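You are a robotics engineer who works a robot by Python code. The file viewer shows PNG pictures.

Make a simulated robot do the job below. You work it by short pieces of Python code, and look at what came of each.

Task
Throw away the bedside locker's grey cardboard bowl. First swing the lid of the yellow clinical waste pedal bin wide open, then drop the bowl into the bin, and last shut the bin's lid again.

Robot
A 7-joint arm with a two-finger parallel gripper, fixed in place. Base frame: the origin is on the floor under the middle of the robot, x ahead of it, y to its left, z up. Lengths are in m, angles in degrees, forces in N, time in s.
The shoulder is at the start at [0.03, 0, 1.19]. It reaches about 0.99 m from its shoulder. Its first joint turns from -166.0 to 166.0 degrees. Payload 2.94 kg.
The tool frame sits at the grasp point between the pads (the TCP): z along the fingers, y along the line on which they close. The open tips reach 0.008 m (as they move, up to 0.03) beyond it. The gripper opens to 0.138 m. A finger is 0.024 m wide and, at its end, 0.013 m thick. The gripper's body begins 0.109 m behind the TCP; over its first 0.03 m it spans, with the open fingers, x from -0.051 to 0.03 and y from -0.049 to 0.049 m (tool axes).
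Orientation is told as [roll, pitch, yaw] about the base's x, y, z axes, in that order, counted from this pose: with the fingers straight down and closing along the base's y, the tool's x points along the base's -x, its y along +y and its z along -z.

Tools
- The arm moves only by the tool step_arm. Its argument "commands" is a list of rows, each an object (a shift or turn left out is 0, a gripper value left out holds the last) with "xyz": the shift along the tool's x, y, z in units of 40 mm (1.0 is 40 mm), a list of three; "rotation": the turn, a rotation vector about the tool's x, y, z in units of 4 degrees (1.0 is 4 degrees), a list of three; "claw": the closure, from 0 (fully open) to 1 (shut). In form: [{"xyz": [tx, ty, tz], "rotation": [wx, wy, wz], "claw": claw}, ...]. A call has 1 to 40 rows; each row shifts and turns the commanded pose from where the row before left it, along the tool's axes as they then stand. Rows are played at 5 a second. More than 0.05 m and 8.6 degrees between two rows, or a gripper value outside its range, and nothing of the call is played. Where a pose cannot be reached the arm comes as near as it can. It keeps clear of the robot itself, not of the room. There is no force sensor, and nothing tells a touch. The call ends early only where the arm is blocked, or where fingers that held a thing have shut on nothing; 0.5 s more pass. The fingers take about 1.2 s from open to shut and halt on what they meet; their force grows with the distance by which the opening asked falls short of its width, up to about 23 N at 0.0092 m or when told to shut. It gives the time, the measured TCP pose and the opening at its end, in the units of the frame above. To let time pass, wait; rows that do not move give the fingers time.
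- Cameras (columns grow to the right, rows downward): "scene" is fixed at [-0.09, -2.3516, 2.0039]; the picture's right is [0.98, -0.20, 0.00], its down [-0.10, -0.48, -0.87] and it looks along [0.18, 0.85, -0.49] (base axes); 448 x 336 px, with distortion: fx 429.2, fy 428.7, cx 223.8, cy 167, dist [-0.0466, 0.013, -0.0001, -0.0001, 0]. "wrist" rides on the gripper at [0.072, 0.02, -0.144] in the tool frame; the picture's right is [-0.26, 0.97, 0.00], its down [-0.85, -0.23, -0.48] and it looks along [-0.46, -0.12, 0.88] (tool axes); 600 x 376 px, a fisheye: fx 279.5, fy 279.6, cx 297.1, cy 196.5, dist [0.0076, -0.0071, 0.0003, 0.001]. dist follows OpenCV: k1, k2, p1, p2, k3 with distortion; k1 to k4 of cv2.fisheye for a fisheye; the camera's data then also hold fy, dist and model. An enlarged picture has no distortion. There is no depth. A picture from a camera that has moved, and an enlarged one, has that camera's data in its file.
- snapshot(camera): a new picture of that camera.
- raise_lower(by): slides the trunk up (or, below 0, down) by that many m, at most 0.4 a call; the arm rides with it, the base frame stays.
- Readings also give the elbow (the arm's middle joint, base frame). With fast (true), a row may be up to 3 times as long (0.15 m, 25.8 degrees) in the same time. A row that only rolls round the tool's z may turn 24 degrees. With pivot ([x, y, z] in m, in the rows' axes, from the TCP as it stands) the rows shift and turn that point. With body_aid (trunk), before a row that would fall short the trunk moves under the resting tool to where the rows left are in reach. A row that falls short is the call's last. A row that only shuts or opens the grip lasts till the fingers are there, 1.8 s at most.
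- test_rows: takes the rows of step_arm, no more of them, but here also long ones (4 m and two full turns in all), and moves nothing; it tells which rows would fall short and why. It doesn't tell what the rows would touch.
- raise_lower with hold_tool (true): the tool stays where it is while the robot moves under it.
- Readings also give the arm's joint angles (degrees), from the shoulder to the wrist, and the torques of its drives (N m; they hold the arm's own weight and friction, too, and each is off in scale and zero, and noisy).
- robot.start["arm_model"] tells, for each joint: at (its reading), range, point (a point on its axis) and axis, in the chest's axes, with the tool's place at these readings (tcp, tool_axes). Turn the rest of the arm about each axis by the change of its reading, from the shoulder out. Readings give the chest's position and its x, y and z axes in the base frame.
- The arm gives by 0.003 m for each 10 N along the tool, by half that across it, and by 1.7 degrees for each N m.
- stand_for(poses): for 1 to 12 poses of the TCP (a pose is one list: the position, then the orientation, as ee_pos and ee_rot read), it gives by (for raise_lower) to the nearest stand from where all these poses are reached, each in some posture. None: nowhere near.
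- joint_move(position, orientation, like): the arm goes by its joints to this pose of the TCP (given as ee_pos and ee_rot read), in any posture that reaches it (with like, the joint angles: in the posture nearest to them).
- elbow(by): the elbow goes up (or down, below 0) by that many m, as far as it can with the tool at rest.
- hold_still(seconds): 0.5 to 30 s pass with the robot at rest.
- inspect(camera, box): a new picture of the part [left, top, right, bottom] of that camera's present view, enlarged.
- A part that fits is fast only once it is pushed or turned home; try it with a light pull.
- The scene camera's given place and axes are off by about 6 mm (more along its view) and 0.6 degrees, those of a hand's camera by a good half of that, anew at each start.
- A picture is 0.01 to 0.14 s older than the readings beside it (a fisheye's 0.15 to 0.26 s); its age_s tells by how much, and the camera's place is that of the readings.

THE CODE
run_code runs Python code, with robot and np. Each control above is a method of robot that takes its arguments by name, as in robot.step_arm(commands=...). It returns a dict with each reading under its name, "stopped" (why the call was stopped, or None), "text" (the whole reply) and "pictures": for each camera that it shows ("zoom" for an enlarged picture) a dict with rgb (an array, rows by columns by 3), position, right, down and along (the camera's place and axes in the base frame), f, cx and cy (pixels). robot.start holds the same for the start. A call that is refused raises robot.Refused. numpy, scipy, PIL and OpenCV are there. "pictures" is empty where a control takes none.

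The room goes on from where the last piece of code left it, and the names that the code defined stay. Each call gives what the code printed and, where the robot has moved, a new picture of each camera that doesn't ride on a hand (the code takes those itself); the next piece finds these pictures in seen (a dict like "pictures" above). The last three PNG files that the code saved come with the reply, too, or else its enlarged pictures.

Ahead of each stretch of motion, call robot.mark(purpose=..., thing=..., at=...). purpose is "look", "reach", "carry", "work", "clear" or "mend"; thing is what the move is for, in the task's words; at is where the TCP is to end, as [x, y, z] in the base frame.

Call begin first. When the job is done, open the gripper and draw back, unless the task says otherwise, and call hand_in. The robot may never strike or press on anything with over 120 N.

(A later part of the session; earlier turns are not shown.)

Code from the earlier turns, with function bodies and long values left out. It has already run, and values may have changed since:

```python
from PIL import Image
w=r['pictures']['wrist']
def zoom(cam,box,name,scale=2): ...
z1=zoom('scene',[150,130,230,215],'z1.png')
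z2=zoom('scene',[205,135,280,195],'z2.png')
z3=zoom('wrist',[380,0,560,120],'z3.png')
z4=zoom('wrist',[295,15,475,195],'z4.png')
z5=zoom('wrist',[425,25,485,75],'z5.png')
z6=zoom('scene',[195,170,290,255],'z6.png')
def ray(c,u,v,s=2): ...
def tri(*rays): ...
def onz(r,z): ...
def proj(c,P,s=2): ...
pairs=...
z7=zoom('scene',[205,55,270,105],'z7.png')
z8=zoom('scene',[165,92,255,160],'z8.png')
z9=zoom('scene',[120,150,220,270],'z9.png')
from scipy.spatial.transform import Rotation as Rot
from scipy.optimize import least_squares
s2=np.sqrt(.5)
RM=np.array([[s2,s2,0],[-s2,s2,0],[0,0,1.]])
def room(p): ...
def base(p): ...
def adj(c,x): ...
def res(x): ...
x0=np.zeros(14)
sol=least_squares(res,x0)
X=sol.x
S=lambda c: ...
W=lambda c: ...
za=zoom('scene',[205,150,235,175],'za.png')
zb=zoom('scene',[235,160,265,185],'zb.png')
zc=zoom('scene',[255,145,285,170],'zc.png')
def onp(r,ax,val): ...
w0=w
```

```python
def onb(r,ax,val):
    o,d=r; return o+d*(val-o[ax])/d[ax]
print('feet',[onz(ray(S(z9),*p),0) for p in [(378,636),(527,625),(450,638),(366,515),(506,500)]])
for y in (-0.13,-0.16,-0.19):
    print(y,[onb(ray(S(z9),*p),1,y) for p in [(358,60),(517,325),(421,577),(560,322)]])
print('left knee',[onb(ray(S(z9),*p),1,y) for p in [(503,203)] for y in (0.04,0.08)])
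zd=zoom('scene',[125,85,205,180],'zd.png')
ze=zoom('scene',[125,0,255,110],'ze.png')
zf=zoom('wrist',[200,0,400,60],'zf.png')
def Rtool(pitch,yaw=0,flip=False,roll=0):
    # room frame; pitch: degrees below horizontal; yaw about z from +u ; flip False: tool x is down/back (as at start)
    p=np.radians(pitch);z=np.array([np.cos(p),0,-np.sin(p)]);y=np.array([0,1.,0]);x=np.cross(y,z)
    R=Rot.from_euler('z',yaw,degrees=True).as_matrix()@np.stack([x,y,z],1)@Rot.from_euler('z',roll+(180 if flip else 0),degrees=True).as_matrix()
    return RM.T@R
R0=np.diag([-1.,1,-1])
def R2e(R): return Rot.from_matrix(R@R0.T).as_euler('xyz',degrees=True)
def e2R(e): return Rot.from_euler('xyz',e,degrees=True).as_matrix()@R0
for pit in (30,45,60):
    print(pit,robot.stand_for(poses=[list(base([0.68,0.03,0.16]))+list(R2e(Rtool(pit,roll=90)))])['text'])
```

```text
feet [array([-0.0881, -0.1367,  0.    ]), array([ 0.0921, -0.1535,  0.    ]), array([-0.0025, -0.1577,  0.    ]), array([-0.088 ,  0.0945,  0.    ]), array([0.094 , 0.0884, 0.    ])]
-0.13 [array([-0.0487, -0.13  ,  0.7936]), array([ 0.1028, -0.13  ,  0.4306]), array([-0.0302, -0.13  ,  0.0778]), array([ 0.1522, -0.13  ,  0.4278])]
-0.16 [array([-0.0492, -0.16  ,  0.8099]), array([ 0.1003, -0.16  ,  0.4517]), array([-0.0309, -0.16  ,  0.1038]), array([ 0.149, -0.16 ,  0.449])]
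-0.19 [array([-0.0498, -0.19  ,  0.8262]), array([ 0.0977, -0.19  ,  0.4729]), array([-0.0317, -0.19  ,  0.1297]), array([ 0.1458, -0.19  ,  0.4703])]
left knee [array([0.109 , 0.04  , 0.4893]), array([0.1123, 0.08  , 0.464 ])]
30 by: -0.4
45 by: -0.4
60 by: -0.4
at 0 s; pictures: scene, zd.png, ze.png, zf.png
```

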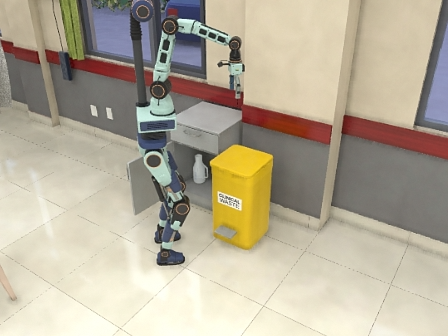

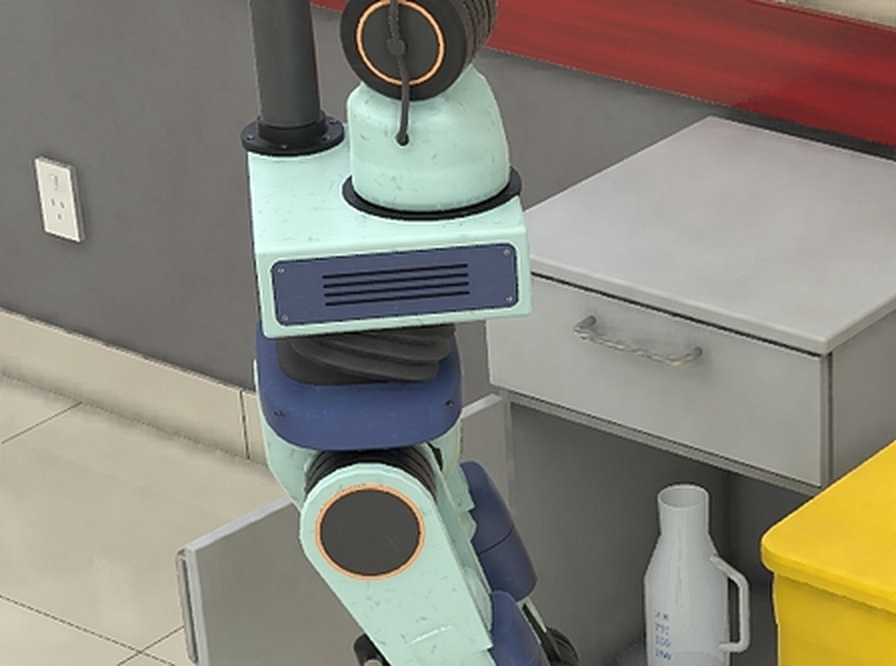

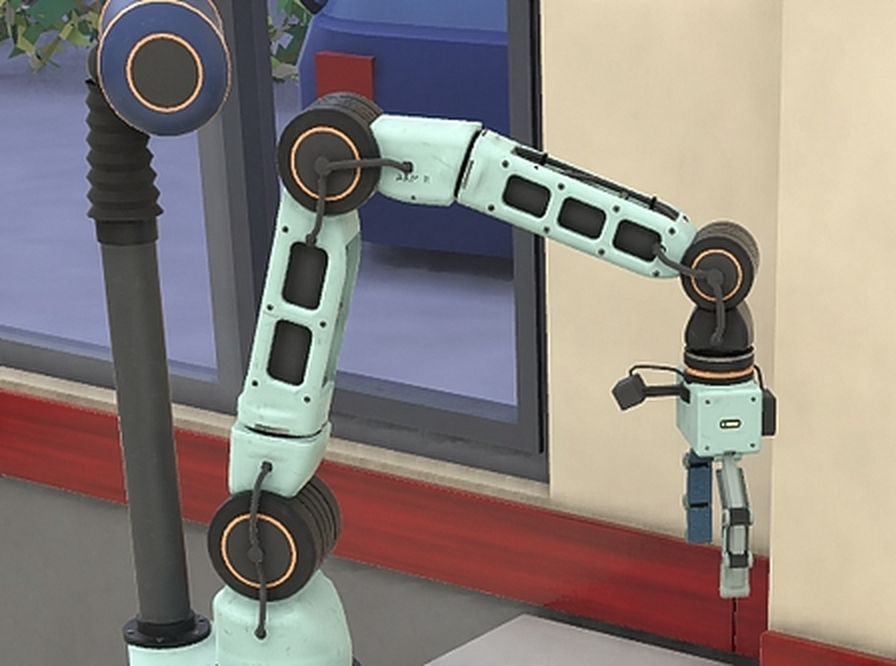

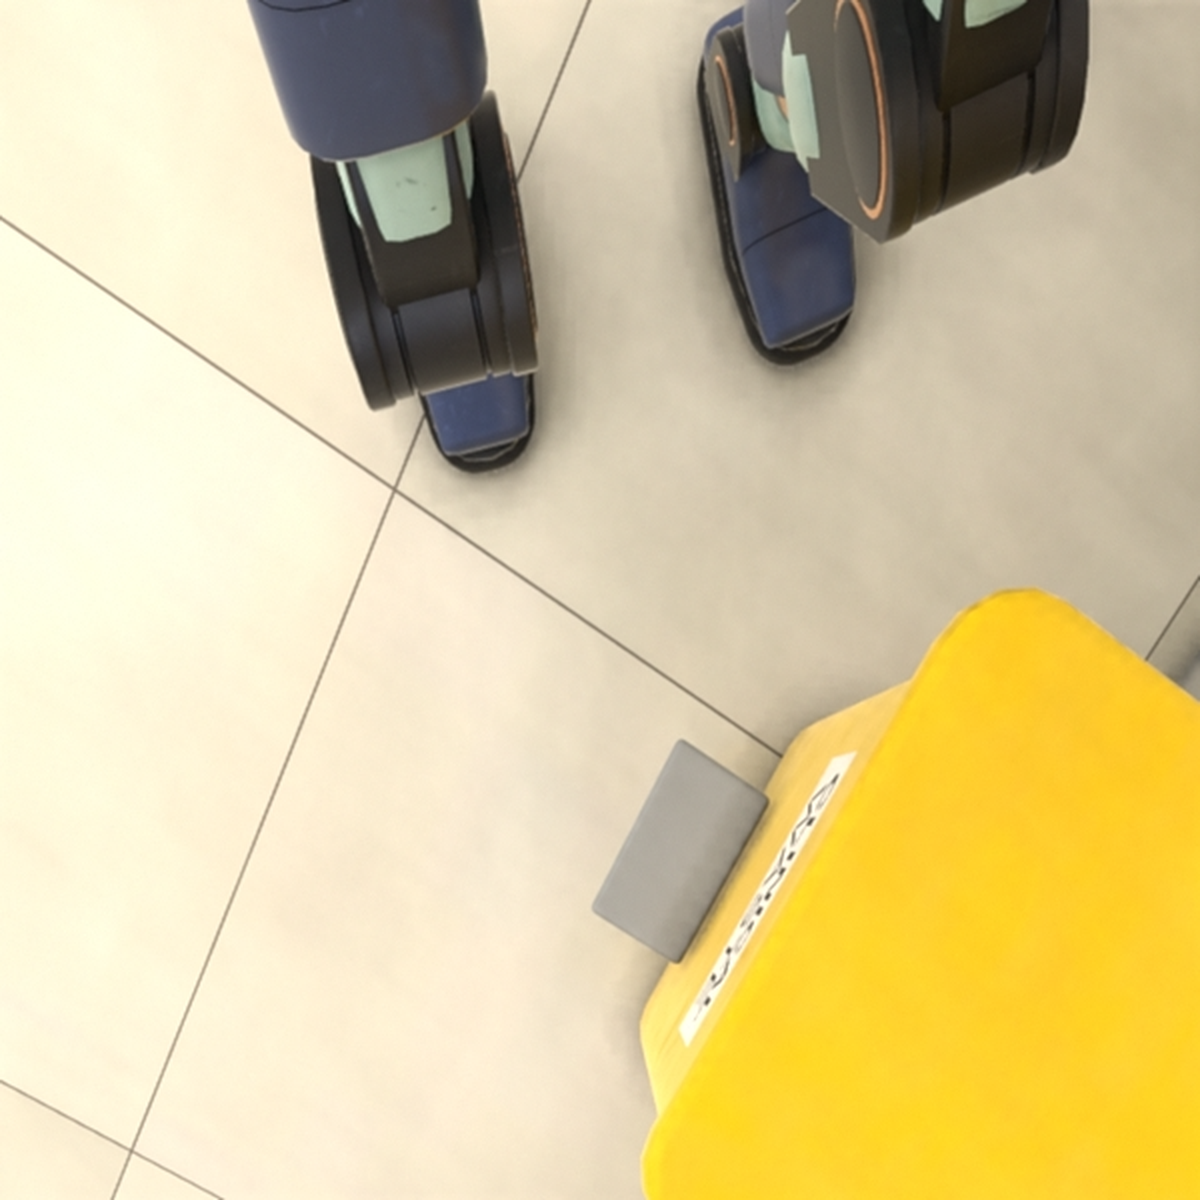

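```python
def show(r):
    print('stopped',r['stopped'],'t',r['t'],'room',room(r['ee_pos']),'rot',r['ee_rot'],'w',r['gripper_width'])
    print(' q',r['joint angles'],'\n tau',r['joint torques'],'\n elbow(room)',room(r['elbow']),'chest',r['chest position'],r['trunk travel left (down, up)'])
robot.mark(purpose='reach',thing='lid of the yellow clinical waste pedal bin',at=[float(a) for a in base([0.26,-0.30,0.62])])
cur=robot.raise_lower(by=-0.25); show(cur); print(cur['chest axes'])
y1=zoom('scene',[120,150,260,270],'y1.png')
y2=zoom('wrist',[200,0,440,120],'y2.png')
w1=robot.snapshot(camera='wrist')['pictures']['wrist'];Image.fromarray(w1['rgb']).resize((1200,752),Image.LANCZOS).save('w1.png')
```

```text
stopped None t 3.6 room [ 0.2062 -0.4029  0.933 ] rot [0.0, 0.0, -0.1] w 0.138
 q [21.3, 7.8, 2.5, 102.0, -0.4, 70.1, -18.8] 
 tau [0.31, -12.23, -0.2, -8.33, -0.13, -0.12, -0.07] 
 elbow(room) [ 0.0569 -0.0966  1.2943] chest [0.0001, 0.0013, 0.9397] [-0.16, 0.293]
[[1.0, 0.0, 0.0], [0.0, 1.0, 0.0], [0.0, 0.0, 1.0]]
at 4 s; pictures: scene, y1.png, y2.png, w1.png
```

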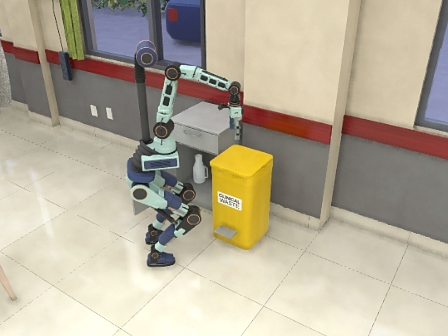

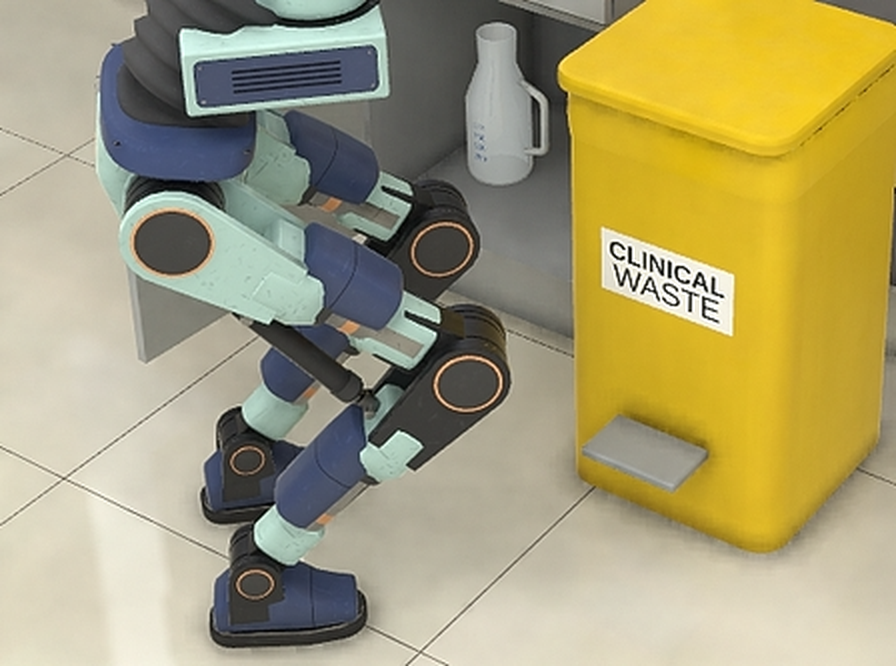

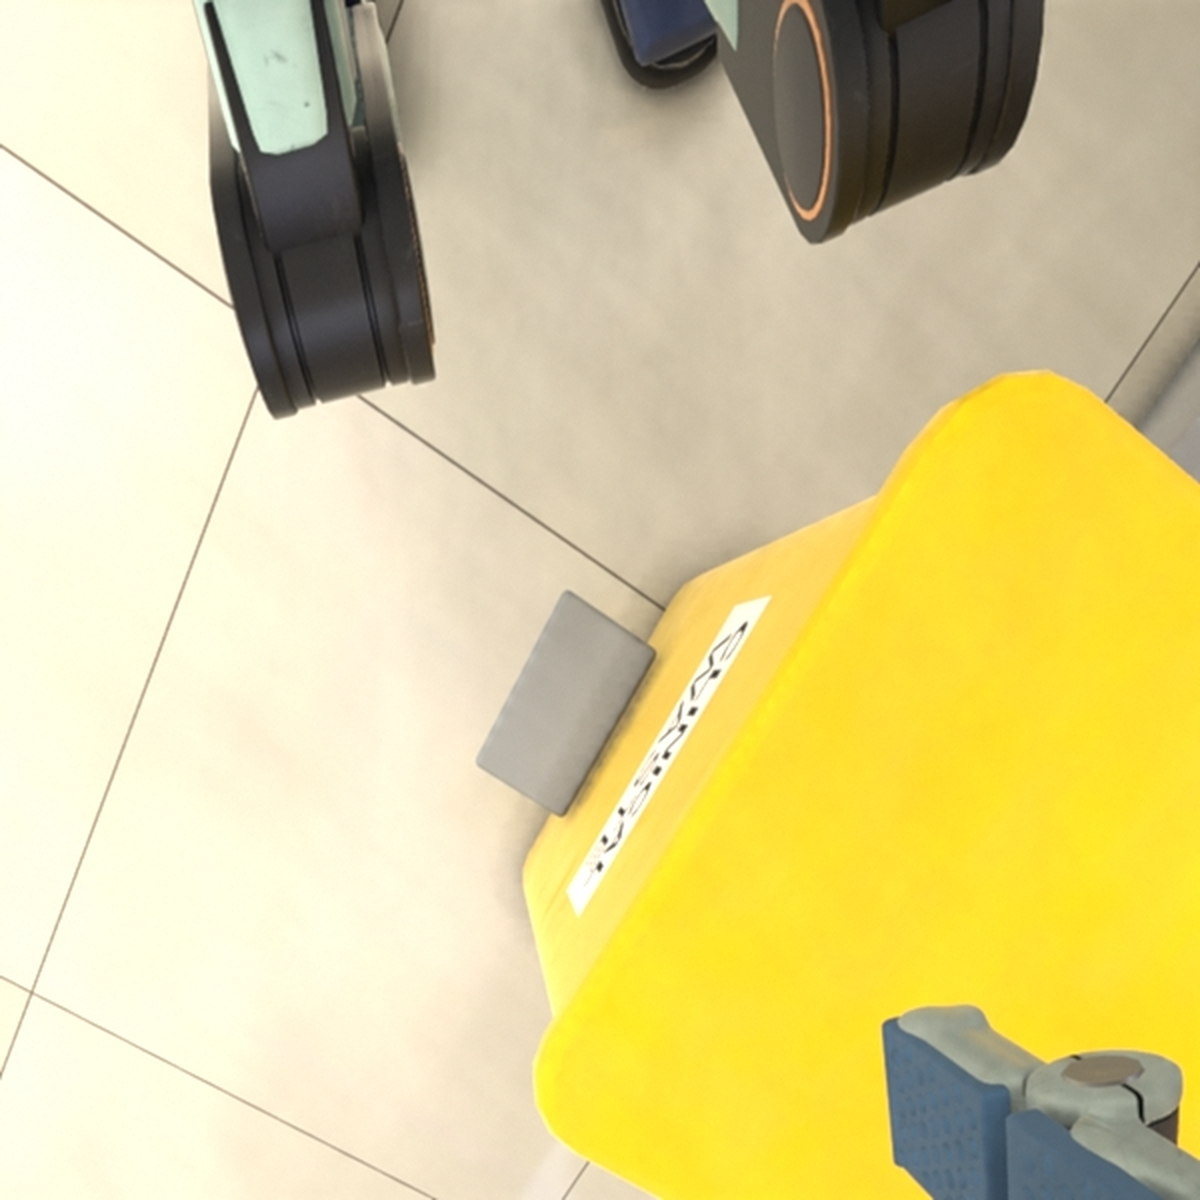

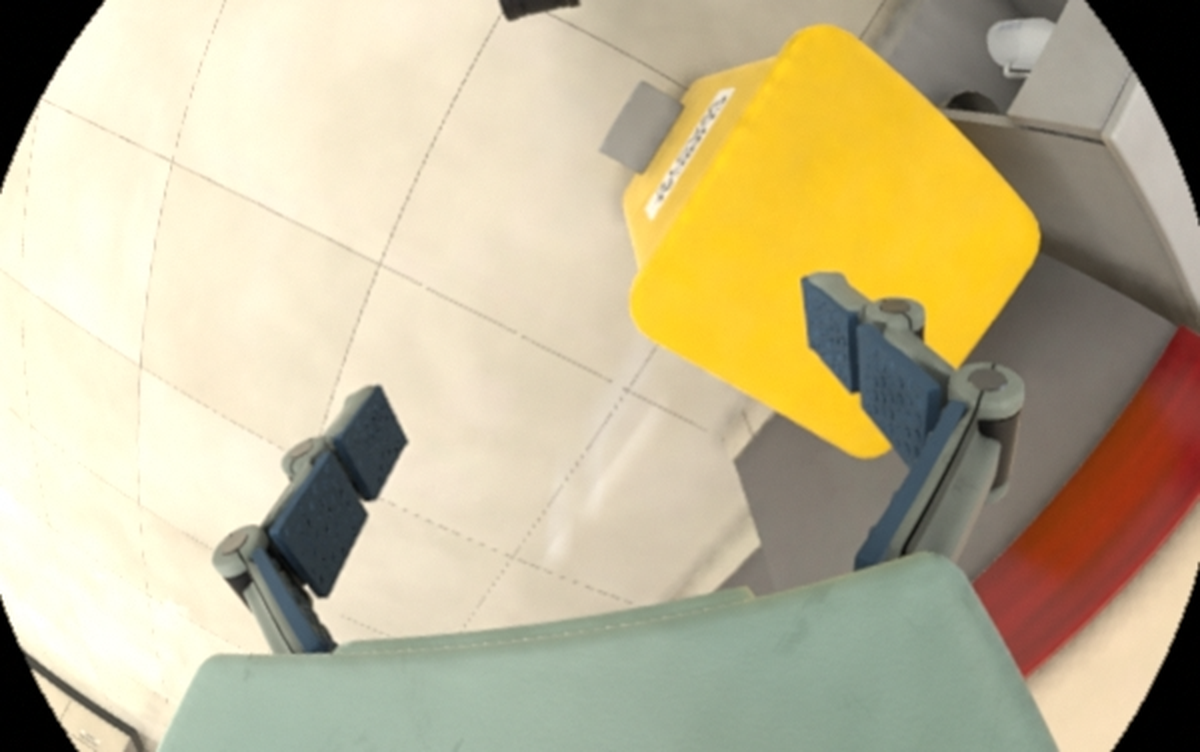

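```python
print([onb(ray(S(y1),*p),1,-0.16) for p in [(173,243),(468,384),(255,584),(511,380)]])
AM=robot.start['arm_model']; AT=np.array(AM['at']); PT=np.array(AM['point']); AX=np.array(AM['axis']); AX/=np.linalg.norm(AX,axis=1)[:,None]; RG=np.array(AM['range'])
def fk(q,cz):
    R=np.eye(3);t=np.zeros(3);pts=[]
    for i in range(7):
        pts.append(R@PT[i]+t)
        Ri=Rot.from_rotvec(AX[i]*np.radians(q[i]-AT[i])).as_matrix()
        t=t+R@(PT[i]-Ri@PT[i]);R=R@Ri
    c=np.array([0,0.001,cz])
    return R@np.array(AM['tcp'])+t+c,R@np.array(AM['tool_axes']).T,np.array(pts)+c
def ik(p,R,q0,cz,wq=2e-5):
    def f(q):
        pp,RR,_=fk(q,cz)
        return np.r_[pp-p,0.2*Rot.from_matrix(RR@R.T).as_rotvec(),wq*(q-q0)]
    s=least_squares(f,np.clip(q0,RG[:,0]+.01,RG[:,1]-.01),bounds=(RG[:,0],RG[:,1]))
    return s.x,np.linalg.norm(s.fun[:6])
def pose(r): return np.array(r['ee_pos']),e2R(r['ee_rot'])
def rows_from(p,R,path):
    rows=[]
    for pp,RR,c in path:
        row={'xyz':[float(a) for a in R.T@(pp-p)/0.04],'rotation':[float(a) for a in np.degrees(Rot.from_matrix(R.T@RR).as_rotvec())/4]}
        if c is not None: row['claw']=float(c)
        rows.append(row);p,R=pp,RR
    return rows
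from scipy.interpolate import PchipInterpolator,CubicSpline
from scipy.spatial.transform import Slerp
def smooth(p,R,wps,step=0.035,ang=7.0,c0=None,c1=None,ease=True):
    P=np.array([p]+[w_[0] for w_ in wps]);Rs=Rot.from_matrix([R]+[w_[1] for w_ in wps])
    d=[max(np.linalg.norm(P[i+1]-P[i])/step,np.degrees((Rs[i].inv()*Rs[i+1]).magnitude())/ang,1e-3) for i in range(len(P)-1)]
    T=np.r_[0,np.cumsum(d)];n=int(np.ceil(T[-1]))+(1 if ease else 0)
    wts=np.ones(n)
    if ease and n>2: wts[0]=wts[-1]=0.5
    ts=np.minimum(np.cumsum(wts)/wts.sum()*T[-1],T[-1])
    fp=CubicSpline(T,P,bc_type='natural');fr=Slerp(T,Rs)
    return [(fp(t),fr(t).as_matrix(),c1) for t in ts]
def sim(path,r,cz=None,every=3,q=None):
    q=np.array(r['joint angles'],float) if q is None else q;cz=cz or r['chest position'][2]
    for i,(p,R,c) in enumerate(path):
        q,e=ik(p,R,q,cz);_,_,pts=fk(q,cz)
        if i%every==0 or i==len(path)-1: print(i,np.round(q),'e%.3f'%e,'tcp',np.round(room(p),3),'el',np.round(room(pts[3]),2),'wr',np.round(room(pts[5]),2))
    return q
print(fk(cur['joint angles'],0.9397)[0],cur['ee_pos'])
for roll in (90,-90):
    Rg=Rtool(20,roll=roll); print('roll',roll,'x in room',room(Rg[:,0]),'y',room(Rg[:,1]))
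    path=smooth(*pose(cur),[(base([0.20,-0.31,0.645]),Rg)],c1=0.6)
    sim(path,cur); print(robot.test_rows(commands=rows_from(*pose(cur),path))['text'])
y3=zoom('wrist',[305,5,530,235],'y3.png')
y4=zoom('wrist',[450,0,550,80],'y4.png')
```

```text
[array([-0.1461, -0.16  ,  0.5946]), array([ 0.1672, -0.16  ,  0.3593]), array([-0.0964, -0.16  ,  0.1044]), array([ 0.2173, -0.16  ,  0.3576])]
[ 0.4309 -0.1376  0.9335] [0.4307, -0.1391, 0.933]
roll 90 x in room [ 0.  1. -0.] y [0.342  0.     0.9397]
0 [ 23.   8.   2. 104.   3.  68. -20.] e0.000 tcp [ 0.206 -0.399  0.921] el [ 0.05 -0.1   1.29] wr [ 0.19 -0.4   1.19]
3 [ 31.  10.  -0. 118.  25.  57. -35.] e0.000 tcp [ 0.204 -0.376  0.849] el [ 0.04 -0.11  1.29] wr [ 0.11 -0.4   1.1 ]
6 [ 43.  19.   0. 129.  51.  52. -60.] e0.000 tcp [ 0.203 -0.353  0.777] el [ 0.03 -0.17  1.27] wr [ 0.04 -0.39  0.99]
9 [ 56.  39.   3. 133.  71.  56. -86.] e0.000 tcp [ 0.201 -0.329  0.705] el [-0.02 -0.27  1.2 ] wr [-0.02 -0.35  0.86]
12 [  65.   60.    5.  130.   77.   63. -100.] e0.000 tcp [ 0.2   -0.31   0.645] el [-0.09 -0.33  1.09] wr [-0.06 -0.31  0.74]
every row is in reach
roll -90 x in room [-0. -1. -0.] y [-0.342   0.     -0.9397]
0 [ 22.   6.   3. 105.  -0.  67. -21.] e0.000 tcp [ 0.206 -0.401  0.926] el [ 0.05 -0.09  1.29] wr [ 0.2  -0.39  1.2 ]
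3 [ 22.  -1.   2. 123.   2.  45. -40.] e0.000 tcp [ 0.205 -0.387  0.885] el [ 0.03 -0.04  1.3 ] wr [ 0.17 -0.33  1.15]
6 [ 19.  -5.  -4. 138.  20.  23. -76.] e0.000 tcp [ 0.204 -0.374  0.844] el [ 0.02 -0.02  1.3 ] wr [ 0.13 -0.28  1.09]
9 [  17.   -0.  -15.  147.   81.   22. -161.] e0.010 tcp [ 0.203 -0.361  0.803] el [ 0.03 -0.05  1.3 ] wr [ 0.08 -0.27  1.02]
12 [ 111.   45.   74.  147.   30.   -0. -155.] e0.028 tcp [ 0.203 -0.348  0.762] el [-0.2  -0.16  1.19] wr [ 0.02 -0.29  0.95]
15 [ 116.   69.   63.  147.  -25.   -1. -142.] e0.013 tcp [ 0.202 -0.334  0.72 ] el [-0.29 -0.16  1.05] wr [-0.02 -0.27  0.86]
18 [ 123.   88.   58.  141.  -40.   12. -160.] e0.000 tcp [ 0.201 -0.321  0.679] el [-0.32 -0.12  0.94] wr [-0.04 -0.28  0.79]
21 [ 128.  105.   59.  130.  -50.   35. -172.] e0.000 tcp [ 0.2   -0.31   0.645] el [-0.31 -0.09  0.83] wr [-0.06 -0.31  0.74]
would fall short: row 10, 11, 12, 13, 14, 15, 16, 17, 18, 19, 20, 21, 22 (row 10: joint 4 at its end (1 is at the shoulder); short by 0.014 m and 6.0 degrees; another posture of the arm reaches the last pose; with body_aid the robot looks for a place from which the rows are in reach)
at 4 s; pictures: scene, y3.png, y4.png
```

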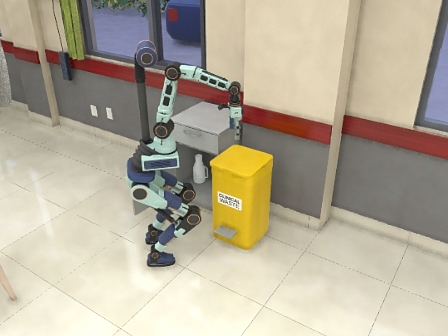

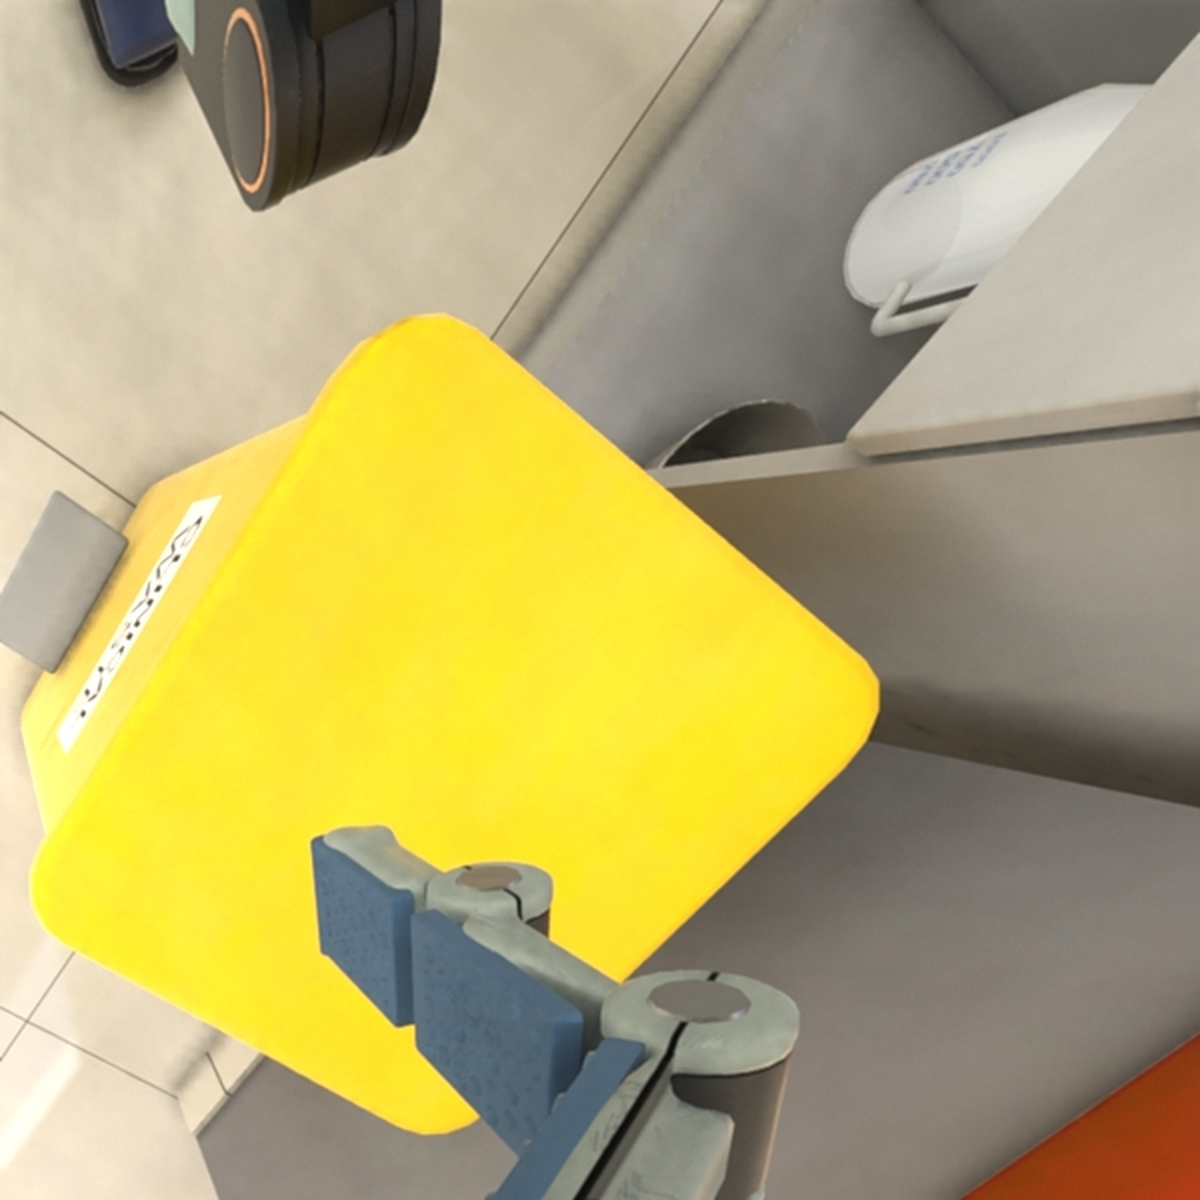

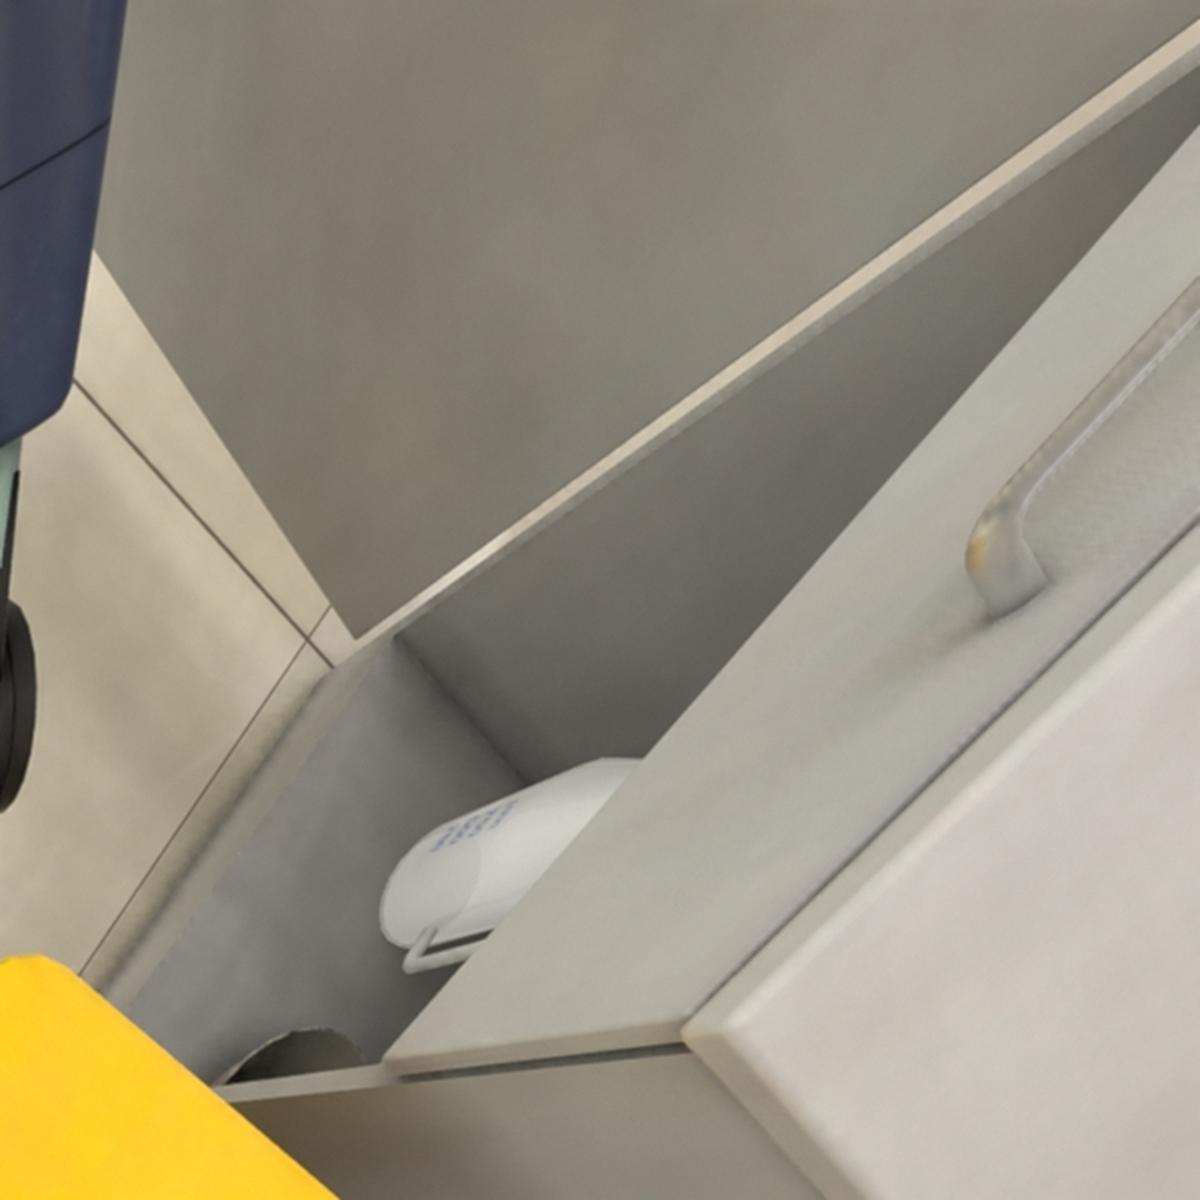

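```python
for zz in (0.615,0.62,0.625,0.63):
    print(zz,'front',[room(onz(ray(W(y3),*p),zz))[:2] for p in [(305,420),(50,830)]],'left',[room(onz(ray(W(y3),*p),zz))[:2] for p in [(495,342),(850,648)]],'back',[room(onz(ray(W(y3),*p),zz))[:2] for p in [(855,755),(625,978)]],'right',[room(onz(ray(W(y3),*p),zz))[:2] for p in [(80,953),(385,1120)]])
HU,HZ=0.605,0.612
def lidpt(th,r,n):
    t=np.radians(th); return np.array([HU-r*np.cos(t)+n*np.sin(t),HZ+r*np.sin(t)+n*np.cos(t)])
V=-0.29
path=smooth(*pose(cur),[(base([0.20,V,0.645]),Rtool(20,roll=90))],c1=0.6)
arc=[]
for th in range(0,111,5):
    ph=20+th*0.42; R=Rtool(ph,roll=90); a=lidpt(th,0.335,0.01)
    arc.append((base([a[0],V,a[1]]),R,None))
sim(path+arc,cur,every=2)
print(robot.test_rows(commands=rows_from(*pose(cur),path+arc))['text'])
```

```text
0.615 front [array([ 0.2673, -0.2182]), array([ 0.2673, -0.43  ])] left [array([ 0.3196, -0.1567]), array([ 0.5612, -0.1565])] back [array([ 0.6107, -0.1872]), array([ 0.6114, -0.3353])] right [array([ 0.3216, -0.4832]), array([ 0.5591, -0.4836])]
0.62 front [array([ 0.2662, -0.2195]), array([ 0.2663, -0.429 ])] left [array([ 0.318 , -0.1586]), array([ 0.5569, -0.1584])] back [array([ 0.6059, -0.1889]), array([ 0.6066, -0.3354])] right [array([ 0.3199, -0.4816]), array([ 0.5549, -0.482 ])]
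0.625 front [array([ 0.2651, -0.2208]), array([ 0.2652, -0.428 ])] left [array([ 0.3164, -0.1606]), array([ 0.5527, -0.1604])] back [array([ 0.6011, -0.1905]), array([ 0.6017, -0.3354])] right [array([ 0.3183, -0.48  ]), array([ 0.5506, -0.4804])]
0.63 front [array([ 0.2641, -0.222 ]), array([ 0.2641, -0.427 ])] left [array([ 0.3147, -0.1626]), array([ 0.5484, -0.1624])] back [array([ 0.5963, -0.1921]), array([ 0.5969, -0.3354])] right [array([ 0.3166, -0.4784]), array([ 0.5464, -0.4788])]
0 [ 23.   8.   2. 104.   3.  68. -20.] e0.000 tcp [ 0.206 -0.398  0.921] el [ 0.05 -0.1   1.29] wr [ 0.19 -0.4   1.19]
2 [ 28.   8.   0. 114.  17.  60. -29.] e0.000 tcp [ 0.205 -0.379  0.873] el [ 0.05 -0.1   1.29] wr [ 0.14 -0.4   1.14]
4 [ 35.  11.  -1. 123.  34.  54. -43.] e0.000 tcp [ 0.204 -0.361  0.825] el [ 0.04 -0.12  1.29] wr [ 0.09 -0.39  1.07]
6 [ 43.  18.  -0. 131.  52.  52. -61.] e0.000 tcp [ 0.203 -0.342  0.777] el [ 0.03 -0.16  1.27] wr [ 0.04 -0.38  0.99]
8 [ 51.  30.   2. 135.  66.  54. -80.] e0.000 tcp [ 0.202 -0.323  0.729] el [ 0.   -0.23  1.23] wr [-0.01 -0.35  0.9 ]
10 [ 59.  47.   3. 136.  75.  59. -96.] e0.000 tcp [ 0.201 -0.304  0.681] el [-0.05 -0.3   1.16] wr [-0.04 -0.32  0.81]
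12 [  65.   61.    3.  133.   78.   63. -104.] e0.000 tcp [ 0.2   -0.29   0.645] el [-0.09 -0.33  1.09] wr [-0.06 -0.29  0.74]
14 [  58.   59.   11.  136.   92.   57. -106.] e0.000 tcp [ 0.272 -0.29   0.651] el [-0.05 -0.34  1.1 ] wr [ 0.02 -0.29  0.75]
16 [ 56.  44.  15. 143.  94.  54. -97.] e0.000 tcp [ 0.284 -0.29   0.708] el [-0.02 -0.29  1.18] wr [ 0.04 -0.29  0.83]
18 [ 53.  29.  19. 145.  94.  50. -83.] e0.000 tcp [ 0.306 -0.29   0.763] el [ 0.01 -0.22  1.24] wr [ 0.07 -0.29  0.9 ]
20 [ 48.  16.  23. 144.  91.  45. -64.] e0.000 tcp [ 0.336 -0.29   0.812] el [ 0.03 -0.15  1.28] wr [ 0.11 -0.29  0.97]
22 [ 43.   7.  27. 138.  83.  41. -42.] e0.000 tcp [ 0.375 -0.29   0.856] el [ 0.04 -0.1   1.29] wr [ 0.16 -0.29  1.03]
24 [ 37.   5.  30. 130.  70.  36. -19.] e0.000 tcp [ 0.421 -0.29   0.892] el [ 0.05 -0.08  1.3 ] wr [ 0.22 -0.29  1.08]
26 [ 29.   7.  31. 119.  51.  33.   7.] e0.000 tcp [ 0.472 -0.29   0.92 ] el [ 0.06 -0.09  1.29] wr [ 0.29 -0.29  1.12]
28 [ 17.  13.  26. 106.  31.  34.  31.] e0.000 tcp [ 0.528 -0.29   0.938] el [ 0.09 -0.11  1.28] wr [ 0.36 -0.29  1.15]
30 [ 4. 21. 21. 92. 16. 40. 49.] e0.000 tcp [ 0.586 -0.29   0.947] el [ 0.13 -0.13  1.27] wr [ 0.43 -0.29  1.17]
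32 [-6. 30. 16. 75.  7. 49. 59.] e0.000 tcp [ 0.644 -0.29   0.945] el [ 0.19 -0.15  1.23] wr [ 0.51 -0.29  1.18]
34 [-14.  43.  12.  53.   2.  61.  65.] e0.000 tcp [ 0.701 -0.29   0.933] el [ 0.26 -0.16  1.18] wr [ 0.58 -0.29  1.18]
35 [-17.  53.  11.  37.   0.  69.  67.] e0.000 tcp [ 0.729 -0.29   0.923] el [ 0.3  -0.16  1.13] wr [ 0.62 -0.29  1.17]
every row is in reach
at 4 s; pictures: scene
```

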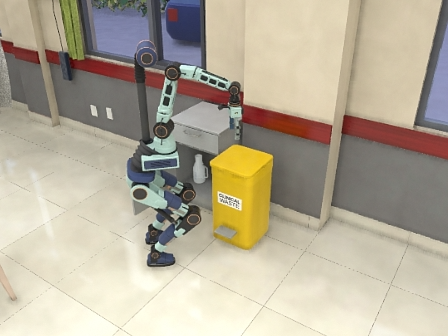

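```python
V=-0.32
def go(path,start=None,**kw):
    global cur,last
    p,R=start if start is not None else pose(cur)
    cur=robot.step_arm(commands=rows_from(p,R,path),**kw); last=path[-1][:2]; show(cur)
    print(' err',room(np.array(cur['ee_pos'])-last[0]),np.degrees(Rot.from_matrix(pose(cur)[1]@last[1].T).as_rotvec()))
    if cur['stopped']: print(cur['text'])
def wrist(name):
    c=robot.snapshot(camera='wrist')['pictures']['wrist'];Image.fromarray(c['rgb']).resize((1200,752),Image.LANCZOS).save(name);return c
def mark(purpose,thing,p): robot.mark(purpose=purpose,thing=thing,at=[float(a) for a in p])
LID='lid of the yellow clinical waste pedal bin'
path=smooth(*pose(cur),[(base([0.205,V,0.642]),Rtool(20,roll=90))],c1=0.6)
mark('reach',LID,path[-1][0])
go(path)
w2=wrist('w2.png'); a1=zoom('scene',[185,140,255,192],'a1.png'); a2=zoom('wrist',[220,90,400,270],'a2.png'); cur2=cur
```

```text
stopped None t 6.8 room [ 0.2041 -0.3185  0.6419] rot [70.1, 0.2, -44.9] w 0.0549
 q [63.6, 61.0, 4.6, 128.7, 77.5, 63.7, -98.9] 
 tau [0.21, -16.14, 1.53, 0.79, -0.37, 1.45, -0.02] 
 elbow(room) [-0.0816 -0.3387  1.084 ] chest [0.0001, 0.0013, 0.9397] [-0.16, 0.293]
 err [-0.0009  0.0015 -0.0001] [0.2121 0.0709 0.0998]
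at 7 s; pictures: scene, w2.png, a1.png, a2.png
```

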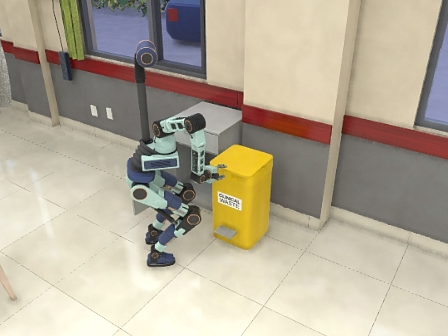

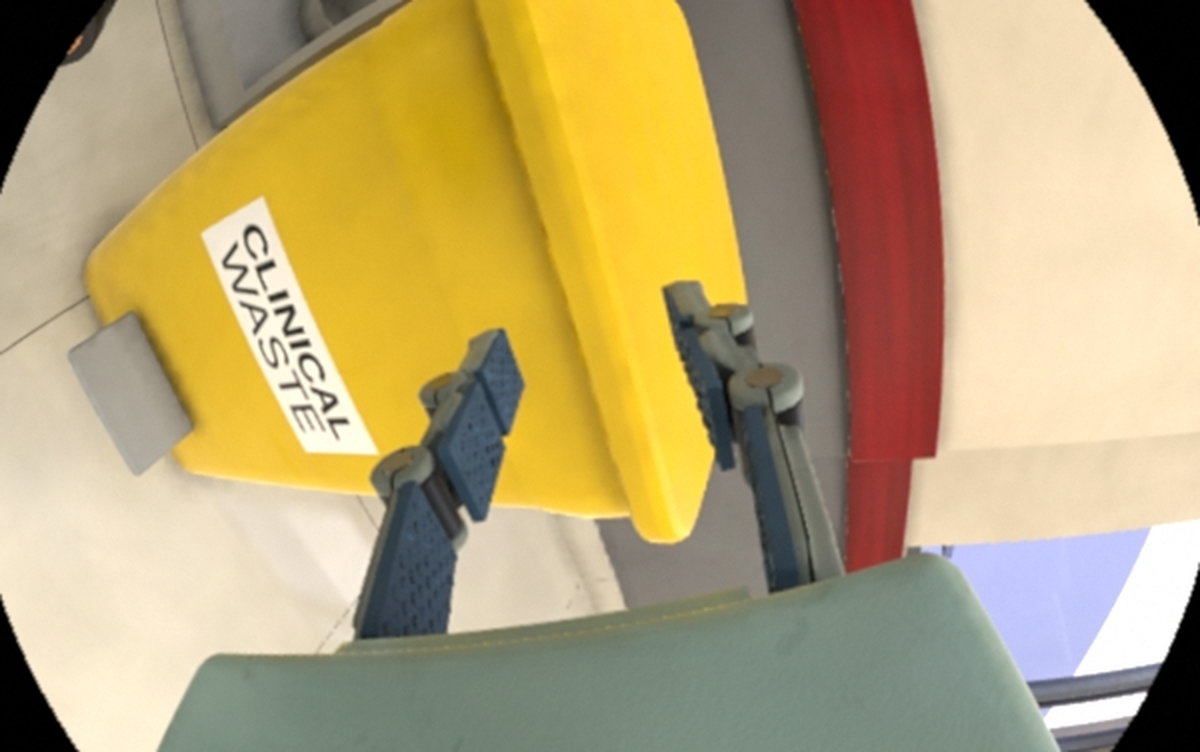

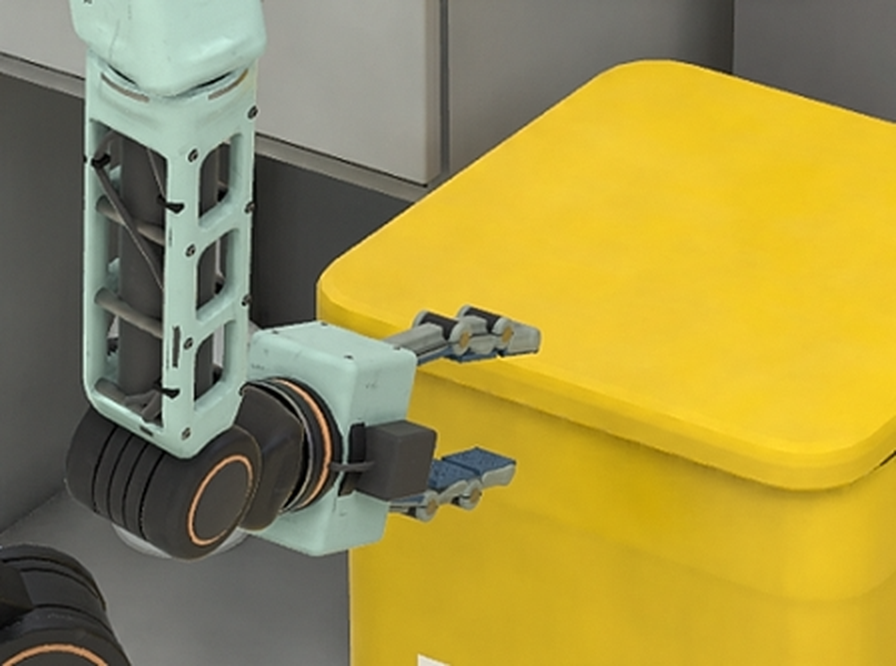

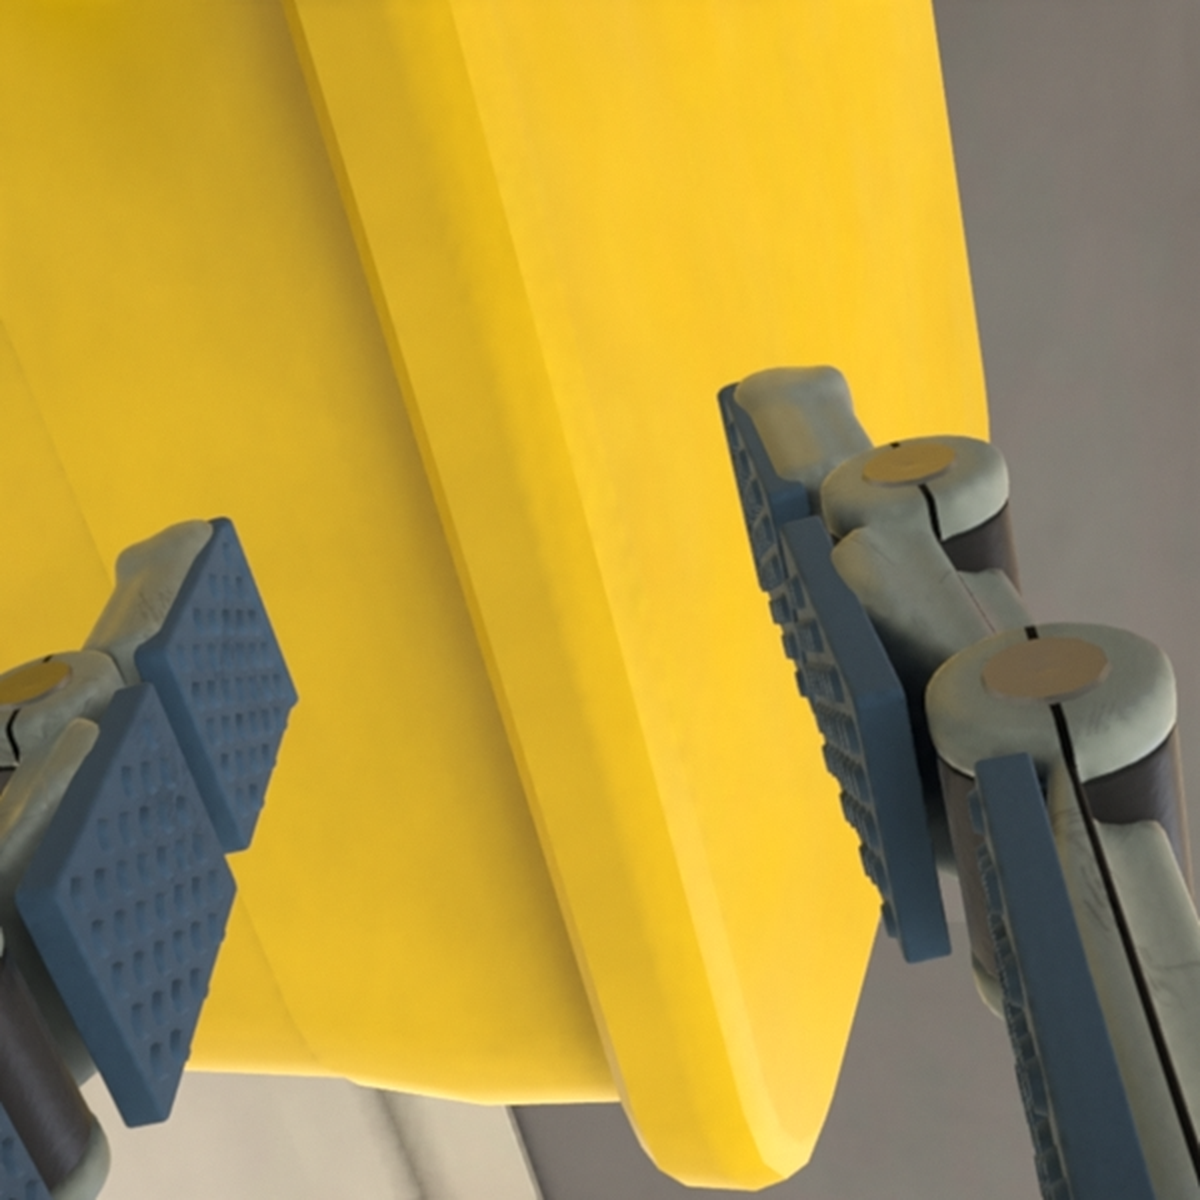

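```python
p,R=pose(cur)
def tool(P): return (P-p)@R
def ontool(r,ax,val):
    o,d=tool(r[0]),r[1]@R; return o+d*(val-o[ax])/d[ax]
print('tips (wrist)',ontool(ray(a2,229,518),0,0.012),ontool(ray(a2,298,698),0,-0.012),ontool(ray(a2,718,390),0,0.012))
print('tips by y',ontool(ray(a2,229,518),1,-0.0275),ontool(ray(a2,298,698),1,-0.0275))
print('tips (scene)',ontool(ray(S(a1),517,462),0,-0.012),ontool(ray(S(a1),539,353),0,-0.012))
for uu in (0.263,0.267,0.271):
    print(uu,'lip bottom',[onp(ray(a2,*q),0,uu) for q in [(283,0),(440,520),(610,1070)]],'top',[onp(ray(a2,*q),0,uu+0.002) for q in [(455,0),(600,570)]])
print('scene lip bottom',[onp(ray(S(a1),*q),0,0.267) for q in [(450,387),(720,469)]])
print('collar bottom',[onp(ray(a2,*q),2,0.529) for q in [(0,315),(318,1062)]])
print('label',[room(tri(ray(w2,*a),ray(W(y3),*b),ray(S(z6),*c))[0]) for a,b,c in [((263,196),(221,495),(253,165)),((379,454),(68,752),(440,232)),((201,234),(192,501),(254,248)),((305,451),(57,734),(438,319))]])
print('lid back edge',[onp(ray(a2,*q),0,0.603) for q in [(933,0),(985,370)]])
```

```text
tips (wrist) [ 0.012  -0.0281  0.0331] [-0.012  -0.0282  0.0342] [0.012  0.0272 0.0335]
tips by y [ 0.0128 -0.0275  0.0308] [-0.0107 -0.0275  0.0316]
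tips (scene) [-0.012  -0.0281  0.0305] [-0.012   0.0283  0.0305]
0.263 lip bottom [array([ 0.263 , -0.2595,  0.6102]), array([ 0.263 , -0.3252,  0.6095]), array([ 0.263 , -0.4215,  0.6091])] top [array([ 0.265 , -0.2643,  0.6298]), array([ 0.265 , -0.3357,  0.6289])]
0.267 lip bottom [array([ 0.267 , -0.2598,  0.608 ]), array([ 0.267 , -0.3269,  0.6073]), array([ 0.267 , -0.4252,  0.607 ])] top [array([ 0.269 , -0.2647,  0.6281]), array([ 0.269 , -0.3376,  0.6271])]
0.271 lip bottom [array([ 0.271 , -0.2601,  0.6059]), array([ 0.271 , -0.3286,  0.6052]), array([ 0.271 , -0.429 ,  0.6048])] top [array([ 0.273 , -0.265 ,  0.6264]), array([ 0.273 , -0.3395,  0.6254])]
scene lip bottom [array([ 0.267 , -0.261 ,  0.6045]), array([ 0.267 , -0.421 ,  0.6092])]
collar bottom [array([ 0.2936, -0.2948,  0.529 ]), array([ 0.2951, -0.4518,  0.529 ])]
label [array([ 0.2893, -0.2247,  0.4199]), array([ 0.2916, -0.4127,  0.4175]), array([ 0.2892, -0.2245,  0.3324]), array([ 0.2922, -0.4134,  0.3273])]
lid back edge [array([ 0.603 , -0.3276,  0.6291]), array([ 0.603 , -0.4392,  0.6288])]
at 7 s; pictures: none, as the robot has not moved
```

```python
HU,HZ=0.603,0.608
def Lpose(L,ph,w=0.055):
    R=Rtool(ph,roll=90); return (base([L[0],V,L[1]])-R@np.array([0,-w/2,0.03]),R,None)
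def phi(th): return np.interp(th,[0,10,90,110],[20,21,62,74])
def rad(th): return np.interp(th,[0,6,25],[0.320,0.320,0.298])
def arcpose(th): return Lpose(lidpt(th,rad(th),-0.001),phi(th))
ins=smooth(*pose(cur),[Lpose([0.283,0.594],20)[:2]],step=0.022)
arc=[arcpose(t) for t in [-0.5,2,5.5,10,15,20,25,30,35,40,45,50,55,60,64.5,68,70]]
print(robot.test_rows(commands=rows_from(*pose(cur),ins+arc))['text'])
mark('reach',LID,ins[-1][0]); go(ins)
b0=zoom('scene',[205,155,255,192],'b0.png')
if not cur['stopped'] and np.linalg.norm(np.array(cur['ee_pos'])-last[0])<0.004:
    mark('work',LID,arc[-1][0]); go(arc)
w3=wrist('w3.png'); b1=zoom('scene',[190,85,310,185],'b1.png')
```

```text
every row is in reach
stopped None t 7.9 room [ 0.2661 -0.3202  0.6288] rot [70.0, 0.2, -45.0] w 0.0549
 q [58.8, 64.1, 10.6, 128.4, 87.0, 59.2, -102.0] 
 tau [1.0, -15.94, 2.23, 1.21, -0.42, 1.5, -0.05] 
 elbow(room) [-0.0518 -0.3502  1.068 ] chest [0.0001, 0.0013, 0.9397] [-0.16, 0.293]
 err [ 0.0019 -0.0002 -0.0013] [ 0.1414  0.1414 -0.    ]
stopped None t 11.9 room [ 0.5014 -0.3191  0.9298] rot [38.0, -0.4, -44.9] w 0.0552
 q [18.5, 12.9, 23.2, 107.2, 33.9, 36.0, 24.1] 
 tau [0.63, -13.66, 1.35, -9.12, 0.72, -0.77, -0.08] 
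 elbow(room) [ 0.085  -0.1136  1.2827] chest [0.0001, 0.0013, 0.9397] [-0.16, 0.293]
 err [-0.0018  0.0009  0.0015] [-0.4595 -0.1065  0.0991]
at 12 s; pictures: scene, b0.png, w3.png, b1.png
```

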